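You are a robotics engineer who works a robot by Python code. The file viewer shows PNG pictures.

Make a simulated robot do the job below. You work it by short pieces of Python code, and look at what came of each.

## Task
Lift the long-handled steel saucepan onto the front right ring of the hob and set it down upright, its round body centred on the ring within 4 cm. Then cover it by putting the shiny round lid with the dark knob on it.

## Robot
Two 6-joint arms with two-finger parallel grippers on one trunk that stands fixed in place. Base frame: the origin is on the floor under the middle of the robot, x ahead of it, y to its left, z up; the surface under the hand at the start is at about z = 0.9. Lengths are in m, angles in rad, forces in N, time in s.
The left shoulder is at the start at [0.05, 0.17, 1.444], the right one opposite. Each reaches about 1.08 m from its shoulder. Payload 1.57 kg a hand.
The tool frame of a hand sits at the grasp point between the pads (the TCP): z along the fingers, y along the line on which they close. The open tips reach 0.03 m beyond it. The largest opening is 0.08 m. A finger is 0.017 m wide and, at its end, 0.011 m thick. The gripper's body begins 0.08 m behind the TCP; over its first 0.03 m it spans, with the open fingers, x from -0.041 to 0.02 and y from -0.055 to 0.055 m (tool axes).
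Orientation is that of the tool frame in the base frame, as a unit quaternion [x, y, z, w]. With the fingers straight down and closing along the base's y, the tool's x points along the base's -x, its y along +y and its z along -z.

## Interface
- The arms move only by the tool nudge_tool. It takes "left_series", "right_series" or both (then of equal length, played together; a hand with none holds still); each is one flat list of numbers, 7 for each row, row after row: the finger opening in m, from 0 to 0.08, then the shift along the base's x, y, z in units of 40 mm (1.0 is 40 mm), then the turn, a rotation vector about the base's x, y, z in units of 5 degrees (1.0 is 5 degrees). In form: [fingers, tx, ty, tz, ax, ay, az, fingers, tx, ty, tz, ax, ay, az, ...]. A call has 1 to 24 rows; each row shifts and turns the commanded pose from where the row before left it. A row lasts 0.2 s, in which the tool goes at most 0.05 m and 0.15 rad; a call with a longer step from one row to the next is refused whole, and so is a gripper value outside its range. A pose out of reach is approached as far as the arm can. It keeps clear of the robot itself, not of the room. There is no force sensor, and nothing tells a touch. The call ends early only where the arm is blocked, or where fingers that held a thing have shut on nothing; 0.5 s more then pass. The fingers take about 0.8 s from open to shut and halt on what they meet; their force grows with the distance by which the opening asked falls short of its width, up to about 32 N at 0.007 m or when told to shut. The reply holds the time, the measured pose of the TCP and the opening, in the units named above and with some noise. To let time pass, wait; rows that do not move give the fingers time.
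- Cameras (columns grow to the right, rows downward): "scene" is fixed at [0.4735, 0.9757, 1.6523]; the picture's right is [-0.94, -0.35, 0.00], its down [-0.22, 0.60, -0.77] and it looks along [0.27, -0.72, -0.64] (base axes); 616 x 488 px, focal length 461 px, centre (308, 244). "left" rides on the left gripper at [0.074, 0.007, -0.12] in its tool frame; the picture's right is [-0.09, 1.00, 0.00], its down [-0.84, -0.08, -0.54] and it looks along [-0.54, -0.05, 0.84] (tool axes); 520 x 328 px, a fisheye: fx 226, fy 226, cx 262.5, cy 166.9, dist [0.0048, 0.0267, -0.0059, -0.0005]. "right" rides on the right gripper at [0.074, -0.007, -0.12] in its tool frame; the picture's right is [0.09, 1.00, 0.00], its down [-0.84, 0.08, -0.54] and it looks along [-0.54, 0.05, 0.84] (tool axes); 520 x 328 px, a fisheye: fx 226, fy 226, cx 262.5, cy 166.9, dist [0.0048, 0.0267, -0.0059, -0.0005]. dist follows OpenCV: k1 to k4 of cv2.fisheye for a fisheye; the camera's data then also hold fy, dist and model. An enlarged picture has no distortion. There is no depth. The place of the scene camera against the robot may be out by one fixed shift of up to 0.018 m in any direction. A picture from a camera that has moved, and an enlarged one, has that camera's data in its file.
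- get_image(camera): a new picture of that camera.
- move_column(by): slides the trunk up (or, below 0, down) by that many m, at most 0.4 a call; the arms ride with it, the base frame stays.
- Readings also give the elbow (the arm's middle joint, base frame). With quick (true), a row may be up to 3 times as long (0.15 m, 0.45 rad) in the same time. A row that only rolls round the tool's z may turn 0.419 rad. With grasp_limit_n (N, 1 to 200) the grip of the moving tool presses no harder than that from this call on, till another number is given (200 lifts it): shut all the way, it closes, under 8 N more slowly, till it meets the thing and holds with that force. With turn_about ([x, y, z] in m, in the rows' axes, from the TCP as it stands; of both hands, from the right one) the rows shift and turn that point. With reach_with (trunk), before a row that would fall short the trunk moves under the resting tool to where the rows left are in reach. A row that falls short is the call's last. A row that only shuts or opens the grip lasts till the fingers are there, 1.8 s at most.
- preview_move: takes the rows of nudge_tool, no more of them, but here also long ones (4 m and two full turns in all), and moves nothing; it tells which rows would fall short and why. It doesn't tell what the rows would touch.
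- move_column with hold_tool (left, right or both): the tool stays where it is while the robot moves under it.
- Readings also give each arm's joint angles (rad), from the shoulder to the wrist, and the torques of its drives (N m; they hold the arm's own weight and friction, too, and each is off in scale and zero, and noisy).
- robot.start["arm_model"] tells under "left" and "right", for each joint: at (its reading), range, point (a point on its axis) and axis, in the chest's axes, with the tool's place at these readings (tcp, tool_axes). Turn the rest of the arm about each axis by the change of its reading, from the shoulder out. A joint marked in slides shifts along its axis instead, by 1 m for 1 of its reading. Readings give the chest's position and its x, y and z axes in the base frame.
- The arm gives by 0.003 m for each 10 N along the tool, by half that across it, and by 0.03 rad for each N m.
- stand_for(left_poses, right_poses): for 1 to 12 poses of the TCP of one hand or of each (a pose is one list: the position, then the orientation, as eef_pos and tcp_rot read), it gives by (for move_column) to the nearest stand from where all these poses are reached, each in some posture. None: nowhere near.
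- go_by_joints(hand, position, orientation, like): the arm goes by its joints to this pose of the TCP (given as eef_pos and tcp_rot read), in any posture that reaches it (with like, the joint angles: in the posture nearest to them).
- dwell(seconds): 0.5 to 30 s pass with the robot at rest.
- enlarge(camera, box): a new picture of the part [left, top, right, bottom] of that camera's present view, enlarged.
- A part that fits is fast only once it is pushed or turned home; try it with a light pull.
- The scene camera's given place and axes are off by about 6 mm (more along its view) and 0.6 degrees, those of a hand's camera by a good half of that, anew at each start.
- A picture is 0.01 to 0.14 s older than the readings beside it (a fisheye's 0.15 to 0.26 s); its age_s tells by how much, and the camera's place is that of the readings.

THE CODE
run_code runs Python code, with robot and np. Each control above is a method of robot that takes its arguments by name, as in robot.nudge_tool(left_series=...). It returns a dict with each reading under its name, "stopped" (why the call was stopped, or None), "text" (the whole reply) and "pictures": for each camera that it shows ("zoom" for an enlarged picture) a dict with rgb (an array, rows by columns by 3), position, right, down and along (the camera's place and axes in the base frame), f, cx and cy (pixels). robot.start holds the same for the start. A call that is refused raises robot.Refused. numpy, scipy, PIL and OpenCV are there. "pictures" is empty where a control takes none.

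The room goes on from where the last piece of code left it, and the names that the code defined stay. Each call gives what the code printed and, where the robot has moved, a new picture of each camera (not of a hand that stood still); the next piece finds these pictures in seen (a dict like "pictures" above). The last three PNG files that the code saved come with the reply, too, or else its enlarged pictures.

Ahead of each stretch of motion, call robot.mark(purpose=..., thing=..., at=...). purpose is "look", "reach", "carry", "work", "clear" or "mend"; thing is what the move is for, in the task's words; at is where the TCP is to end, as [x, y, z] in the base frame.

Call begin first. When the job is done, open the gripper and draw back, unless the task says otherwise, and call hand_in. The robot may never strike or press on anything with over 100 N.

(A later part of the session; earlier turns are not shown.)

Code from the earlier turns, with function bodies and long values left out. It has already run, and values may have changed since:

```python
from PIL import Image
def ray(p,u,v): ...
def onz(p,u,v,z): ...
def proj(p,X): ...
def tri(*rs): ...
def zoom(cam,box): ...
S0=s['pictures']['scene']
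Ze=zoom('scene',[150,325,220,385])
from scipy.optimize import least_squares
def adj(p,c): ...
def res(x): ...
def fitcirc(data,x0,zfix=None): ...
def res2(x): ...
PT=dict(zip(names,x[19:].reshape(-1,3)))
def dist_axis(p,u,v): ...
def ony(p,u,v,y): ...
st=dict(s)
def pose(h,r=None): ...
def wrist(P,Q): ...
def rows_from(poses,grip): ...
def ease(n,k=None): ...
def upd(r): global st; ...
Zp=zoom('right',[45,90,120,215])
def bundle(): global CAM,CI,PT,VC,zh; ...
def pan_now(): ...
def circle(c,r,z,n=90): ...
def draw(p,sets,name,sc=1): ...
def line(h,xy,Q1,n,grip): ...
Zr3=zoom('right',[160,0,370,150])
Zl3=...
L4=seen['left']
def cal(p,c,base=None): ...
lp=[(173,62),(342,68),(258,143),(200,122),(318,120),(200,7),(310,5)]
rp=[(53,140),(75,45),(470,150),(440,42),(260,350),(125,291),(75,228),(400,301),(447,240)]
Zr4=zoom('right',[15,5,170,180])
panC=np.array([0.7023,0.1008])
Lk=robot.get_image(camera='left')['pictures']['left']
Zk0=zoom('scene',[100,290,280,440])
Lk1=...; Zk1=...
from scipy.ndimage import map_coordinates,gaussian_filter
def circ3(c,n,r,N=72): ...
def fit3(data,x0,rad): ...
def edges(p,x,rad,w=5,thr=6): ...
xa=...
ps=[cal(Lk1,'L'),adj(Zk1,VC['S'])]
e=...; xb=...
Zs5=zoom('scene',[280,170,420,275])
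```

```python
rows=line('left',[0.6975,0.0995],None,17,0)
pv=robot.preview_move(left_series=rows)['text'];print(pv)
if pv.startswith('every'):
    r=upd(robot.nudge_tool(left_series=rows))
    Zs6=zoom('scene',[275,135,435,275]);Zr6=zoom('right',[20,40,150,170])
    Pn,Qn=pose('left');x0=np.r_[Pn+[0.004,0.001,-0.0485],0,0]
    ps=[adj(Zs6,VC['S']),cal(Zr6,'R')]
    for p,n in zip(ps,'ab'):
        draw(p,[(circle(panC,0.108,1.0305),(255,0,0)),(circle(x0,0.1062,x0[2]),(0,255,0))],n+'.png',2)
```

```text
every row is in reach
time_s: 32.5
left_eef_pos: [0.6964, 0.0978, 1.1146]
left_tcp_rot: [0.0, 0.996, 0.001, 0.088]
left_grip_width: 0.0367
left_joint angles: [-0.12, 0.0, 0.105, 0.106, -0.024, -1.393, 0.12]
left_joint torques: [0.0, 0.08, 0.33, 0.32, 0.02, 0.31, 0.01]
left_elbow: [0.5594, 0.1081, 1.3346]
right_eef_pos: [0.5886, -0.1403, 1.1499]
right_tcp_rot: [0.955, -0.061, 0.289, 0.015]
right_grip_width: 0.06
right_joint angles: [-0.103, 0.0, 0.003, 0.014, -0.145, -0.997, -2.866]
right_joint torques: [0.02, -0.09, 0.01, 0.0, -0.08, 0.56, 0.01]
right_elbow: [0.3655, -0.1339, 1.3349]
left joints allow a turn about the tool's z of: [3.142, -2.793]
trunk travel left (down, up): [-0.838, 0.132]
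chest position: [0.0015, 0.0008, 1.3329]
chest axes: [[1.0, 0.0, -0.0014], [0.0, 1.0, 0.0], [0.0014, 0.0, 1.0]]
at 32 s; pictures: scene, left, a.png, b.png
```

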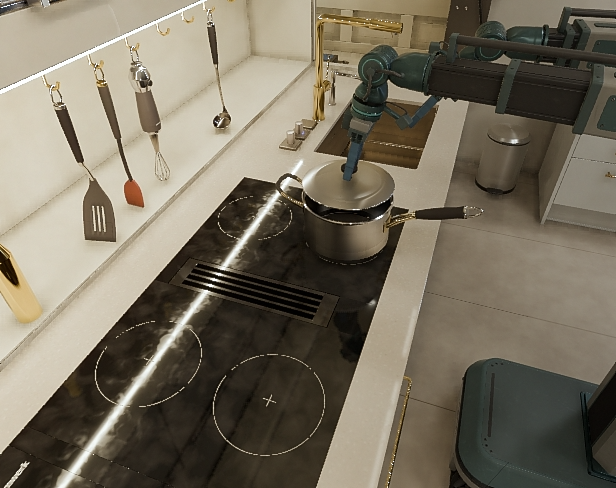

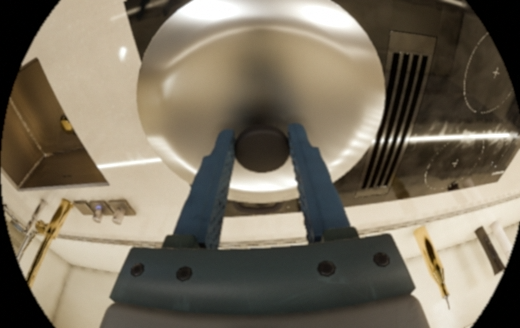

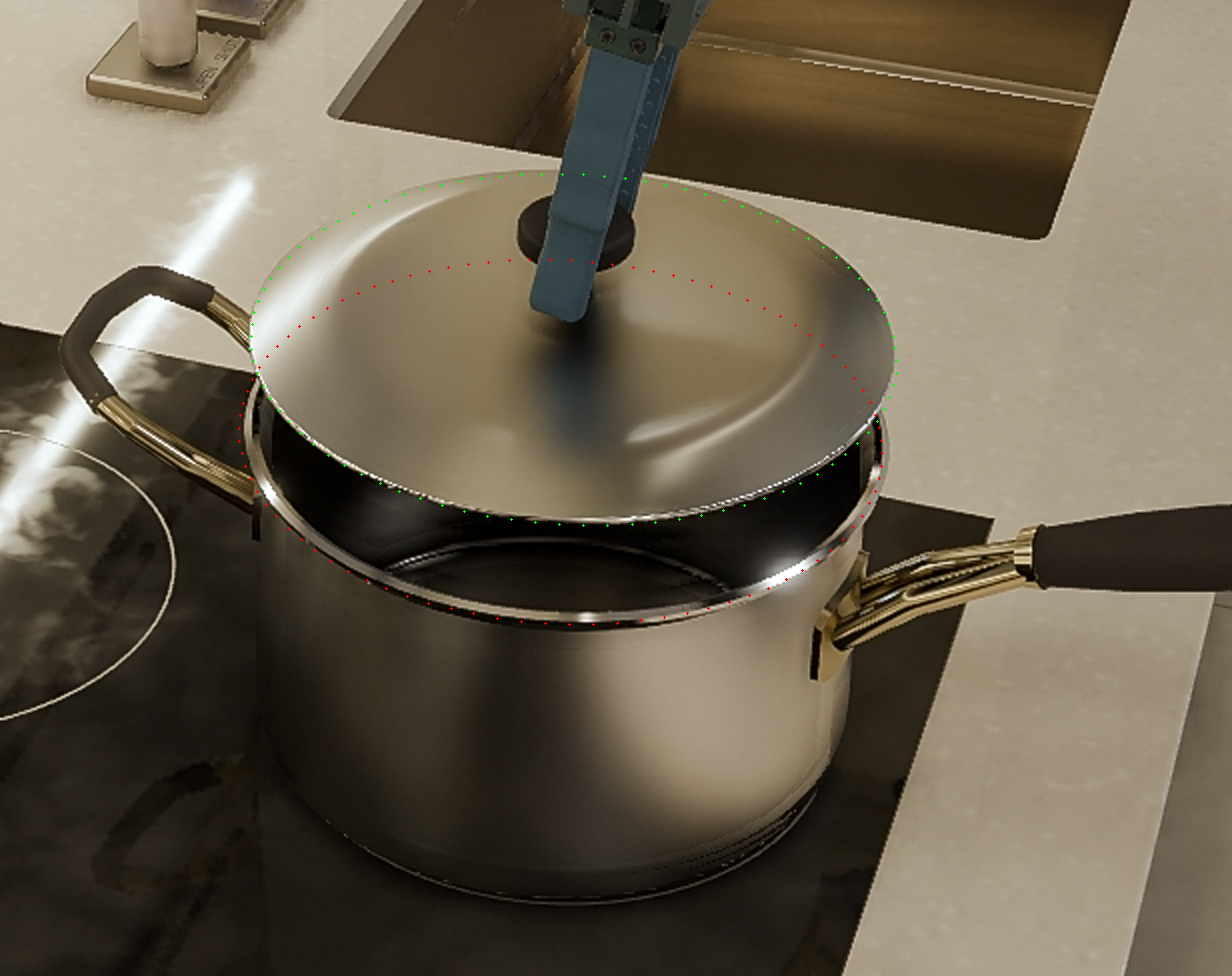

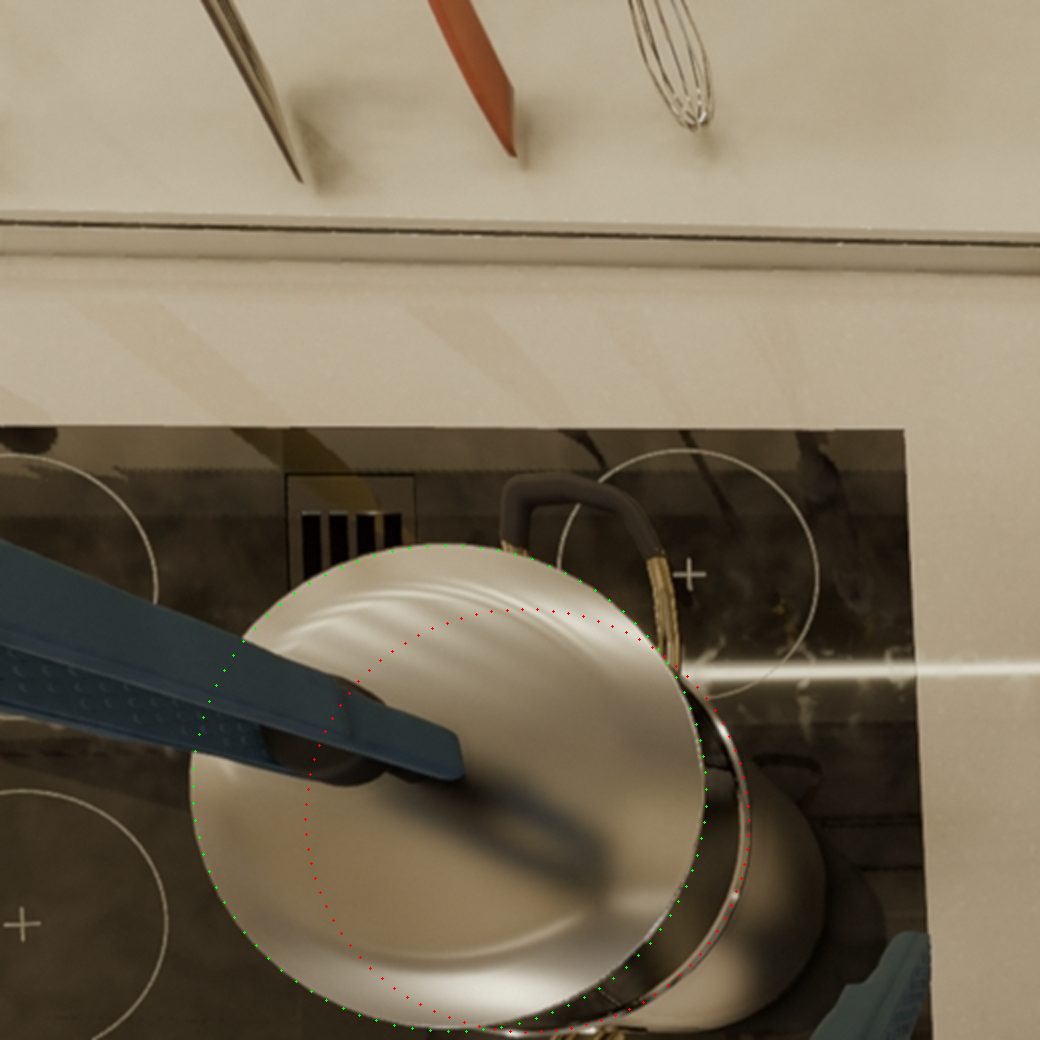

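```python
r=upd(robot.move_column(by=-0.034))
Zs7=zoom('scene',[290,150,410,270]);Zr7=zoom('right',[15,20,150,175])
```

```text
time_s: 33.5
left_eef_pos: [0.6959, 0.0971, 1.0813]
left_tcp_rot: [0.001, 0.996, 0.001, 0.09]
left_grip_width: 0.0367
left_joint angles: [-0.12, 0.0, 0.103, 0.106, -0.024, -1.389, 0.12]
left_joint torques: [-0.15, 0.11, 0.53, 0.47, -0.07, 0.2, 0.05]
left_elbow: [0.5556, 0.1116, 1.2987]
right_eef_pos: [0.5887, -0.1418, 1.115]
right_tcp_rot: [0.955, -0.061, 0.29, 0.015]
right_grip_width: 0.06
right_joint angles: [-0.103, 0.0, 0.003, 0.014, -0.147, -0.997, -2.868]
right_joint torques: [0.28, -0.07, 0.03, 0.07, -0.04, 0.46, -0.01]
right_elbow: [0.3698, -0.1348, 1.2987]
trunk travel left (down, up): [-0.804, 0.166]
chest position: [0.0009, 0.0, 1.2986]
chest axes: [[1.0, 0.0, -0.0011], [0.0, 1.0, 0.0001], [0.0011, -0.0001, 1.0]]
at 34 s; pictures: scene, right, left, 086_zoom.png, 087_zoom.png
```

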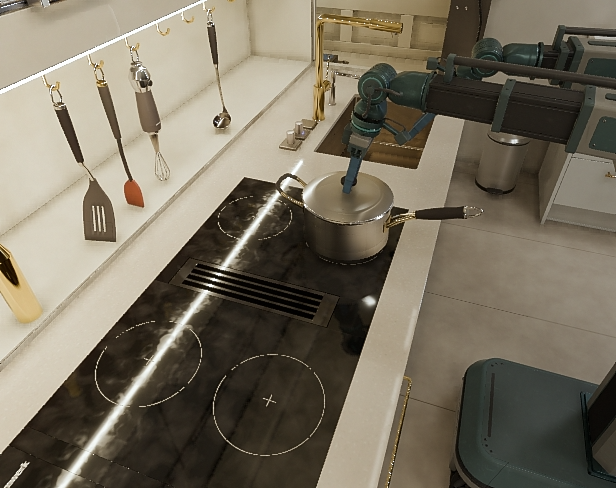

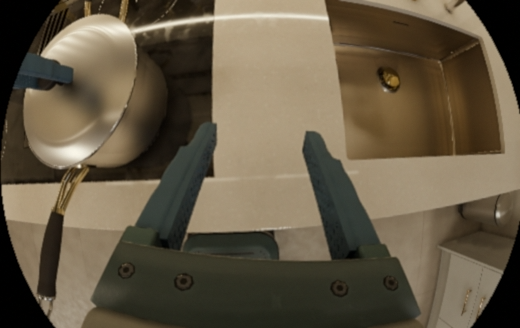

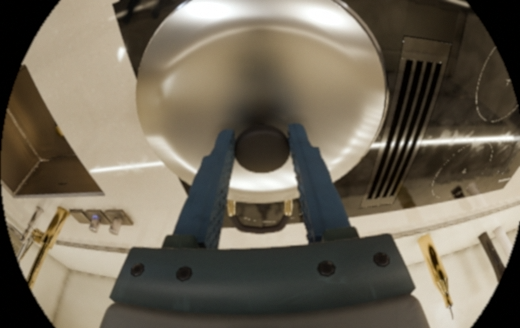

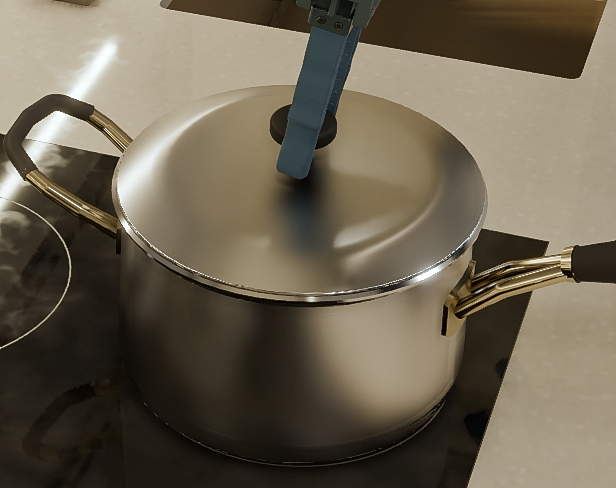

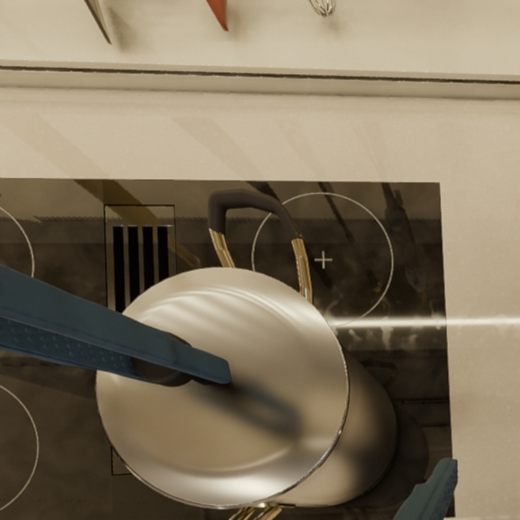

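```python
Pn,_=pose('left')
robot.mark(purpose='clear',thing='shiny round lid with the dark knob',at=[float(v) for v in Pn+[0,0,0.14]])
r=robot.nudge_tool(left_series=[0.08,0,0,0,0,0,0]);print(r['left_grip_width'],r['stopped'])
if r['left_grip_width']>0.06:
    r=upd(robot.move_column(by=0.14))
Zs8=zoom('scene',[290,150,410,270]);Zl8=zoom('left',[160,10,360,200]);Zr8=zoom('right',[50,30,190,180])
```

```text
0.08 None
time_s: 36.9
left_eef_pos: [0.6978, 0.0981, 1.2209]
left_tcp_rot: [0.001, 0.996, 0.0, 0.09]
left_grip_width: 0.08
left_joint angles: [-0.119, 0.0, 0.105, 0.106, -0.023, -1.393, 0.119]
left_joint torques: [-0.18, 0.12, -0.46, -0.35, -0.01, 0.24, 0.02]
left_elbow: [0.5567, 0.1091, 1.4388]
right_eef_pos: [0.5899, -0.1405, 1.2542]
right_tcp_rot: [0.955, -0.062, 0.291, 0.016]
right_grip_width: 0.06
right_joint angles: [-0.105, 0.0, 0.003, 0.014, -0.147, -0.995, -2.866]
right_joint torques: [-0.43, -0.08, -0.34, -0.33, -0.15, 0.61, 0.04]
right_elbow: [0.3665, -0.1368, 1.4382]
trunk travel left (down, up): [-0.944, 0.026]
chest position: [0.0016, 0.0009, 1.4373]
chest axes: [[1.0, 0.0, -0.0012], [0.0, 1.0, 0.0], [0.0012, 0.0, 1.0]]
at 37 s; pictures: scene, right, left, 091_zoom.png, 092_zoom.png, 093_zoom.png
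```

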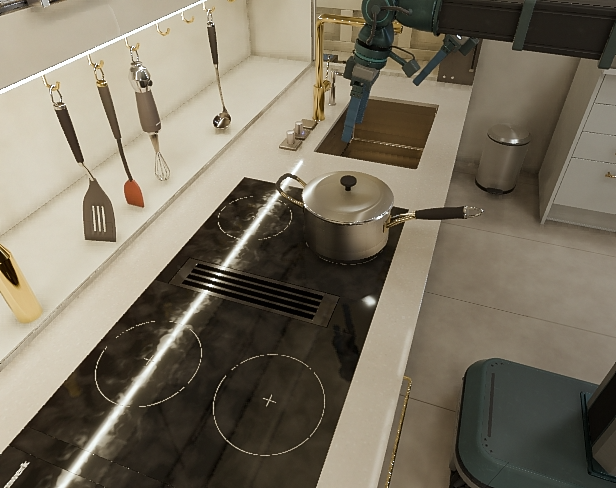

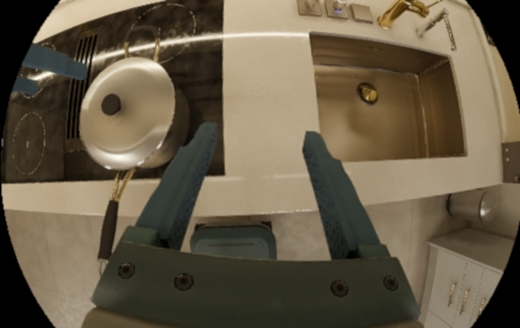

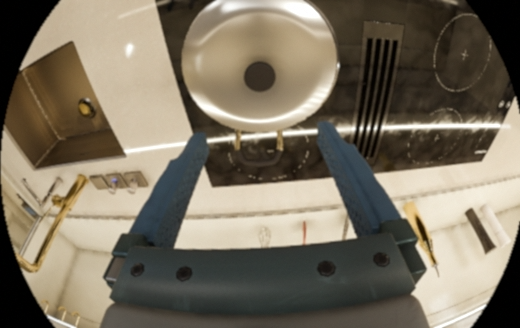

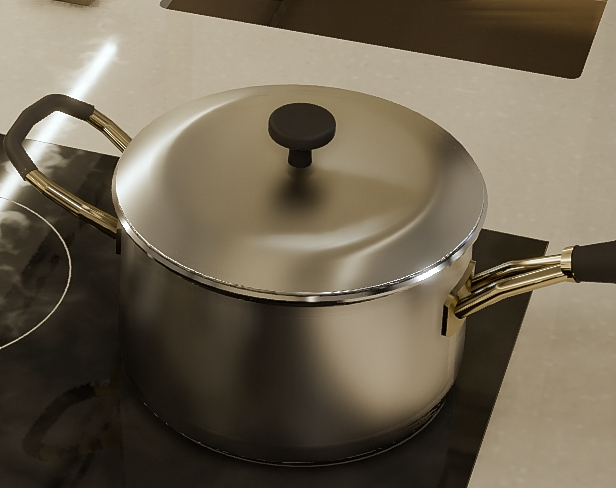

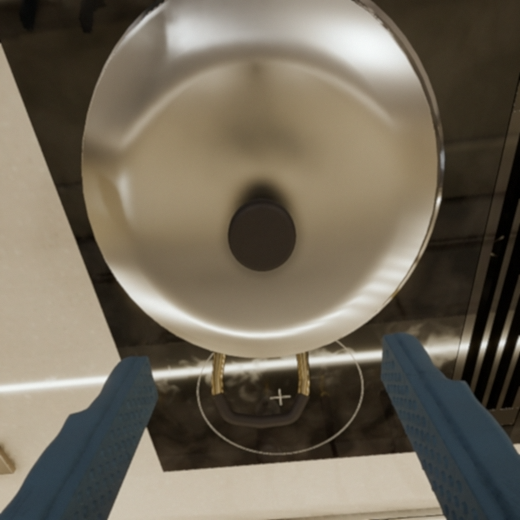

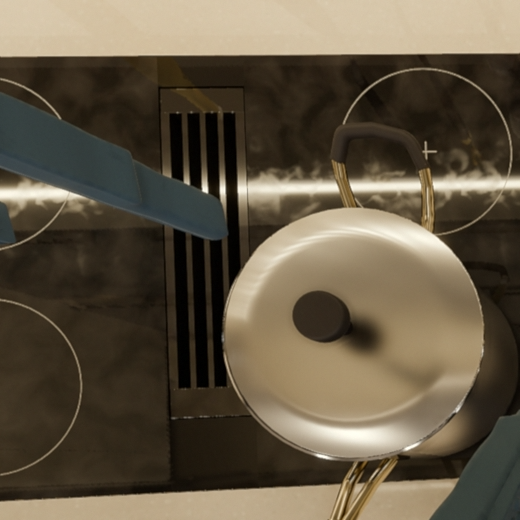

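```python
k,e=tri(ray(adj(Zs8,VC['S']),302,121),ray(cal(Zl8,'L'),262.5,237),ray(cal(Zr8,'R'),319,315));print('knob',k,e,'ring',PT['FR'],'pan',panC)
xl,e=fit3([(adj(Zs8,VC['S']),[(116,180),(290,85),(487,197),(310,293),(170,255),(430,264),(180,106),(420,117)]),(cal(Zl8,'L'),[(82,165),(437,160),(262,357),(125,288),(395,287),(130,30),(390,35)]),(cal(Zr8,'R'),[(226,340),(360,208),(483,335),(350,457)])],[0.7,0.1,1.033,0,0],0.1062)
print(xl,e,np.degrees(np.arctan(np.hypot(*xl[3:]))))
Image.fromarray(np.hstack([S0['rgb'],seen['scene']['rgb']])).save('a.png')
```

```text
knob [0.701  0.0982 1.074 ] [0.000798788508500927, 0.0016181302056647447, 0.0010752552465818793] ring [0.698  0.1008 0.9037] pan [0.7023 0.1008]
[0.7013 0.0977 1.0337 0.0066 0.0021] 0.0009224989428249369 0.3967964430332778
at 37 s; pictures: a.png
```

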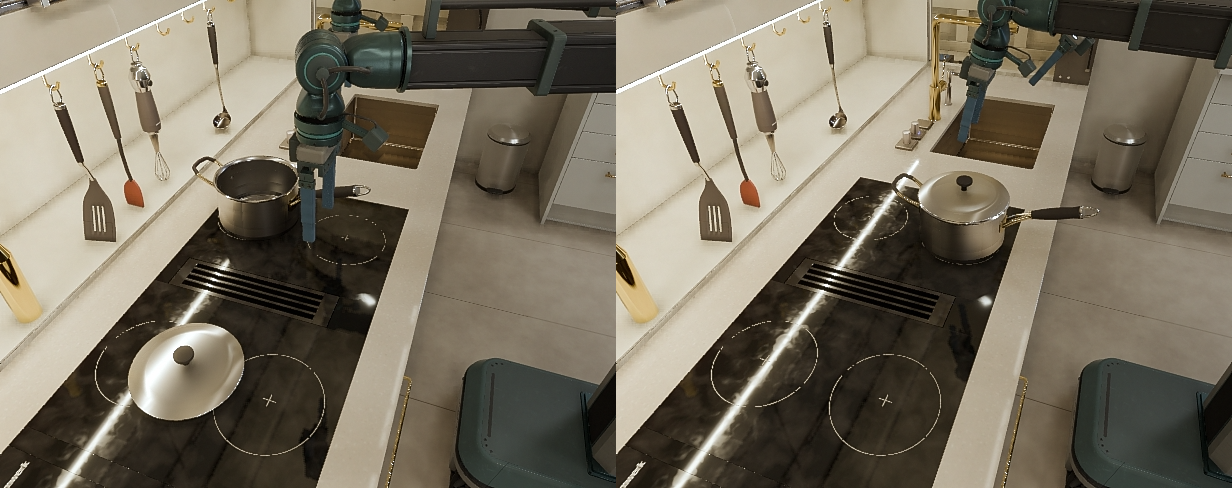

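Request:
hand_in()

```text
Handed in.
```

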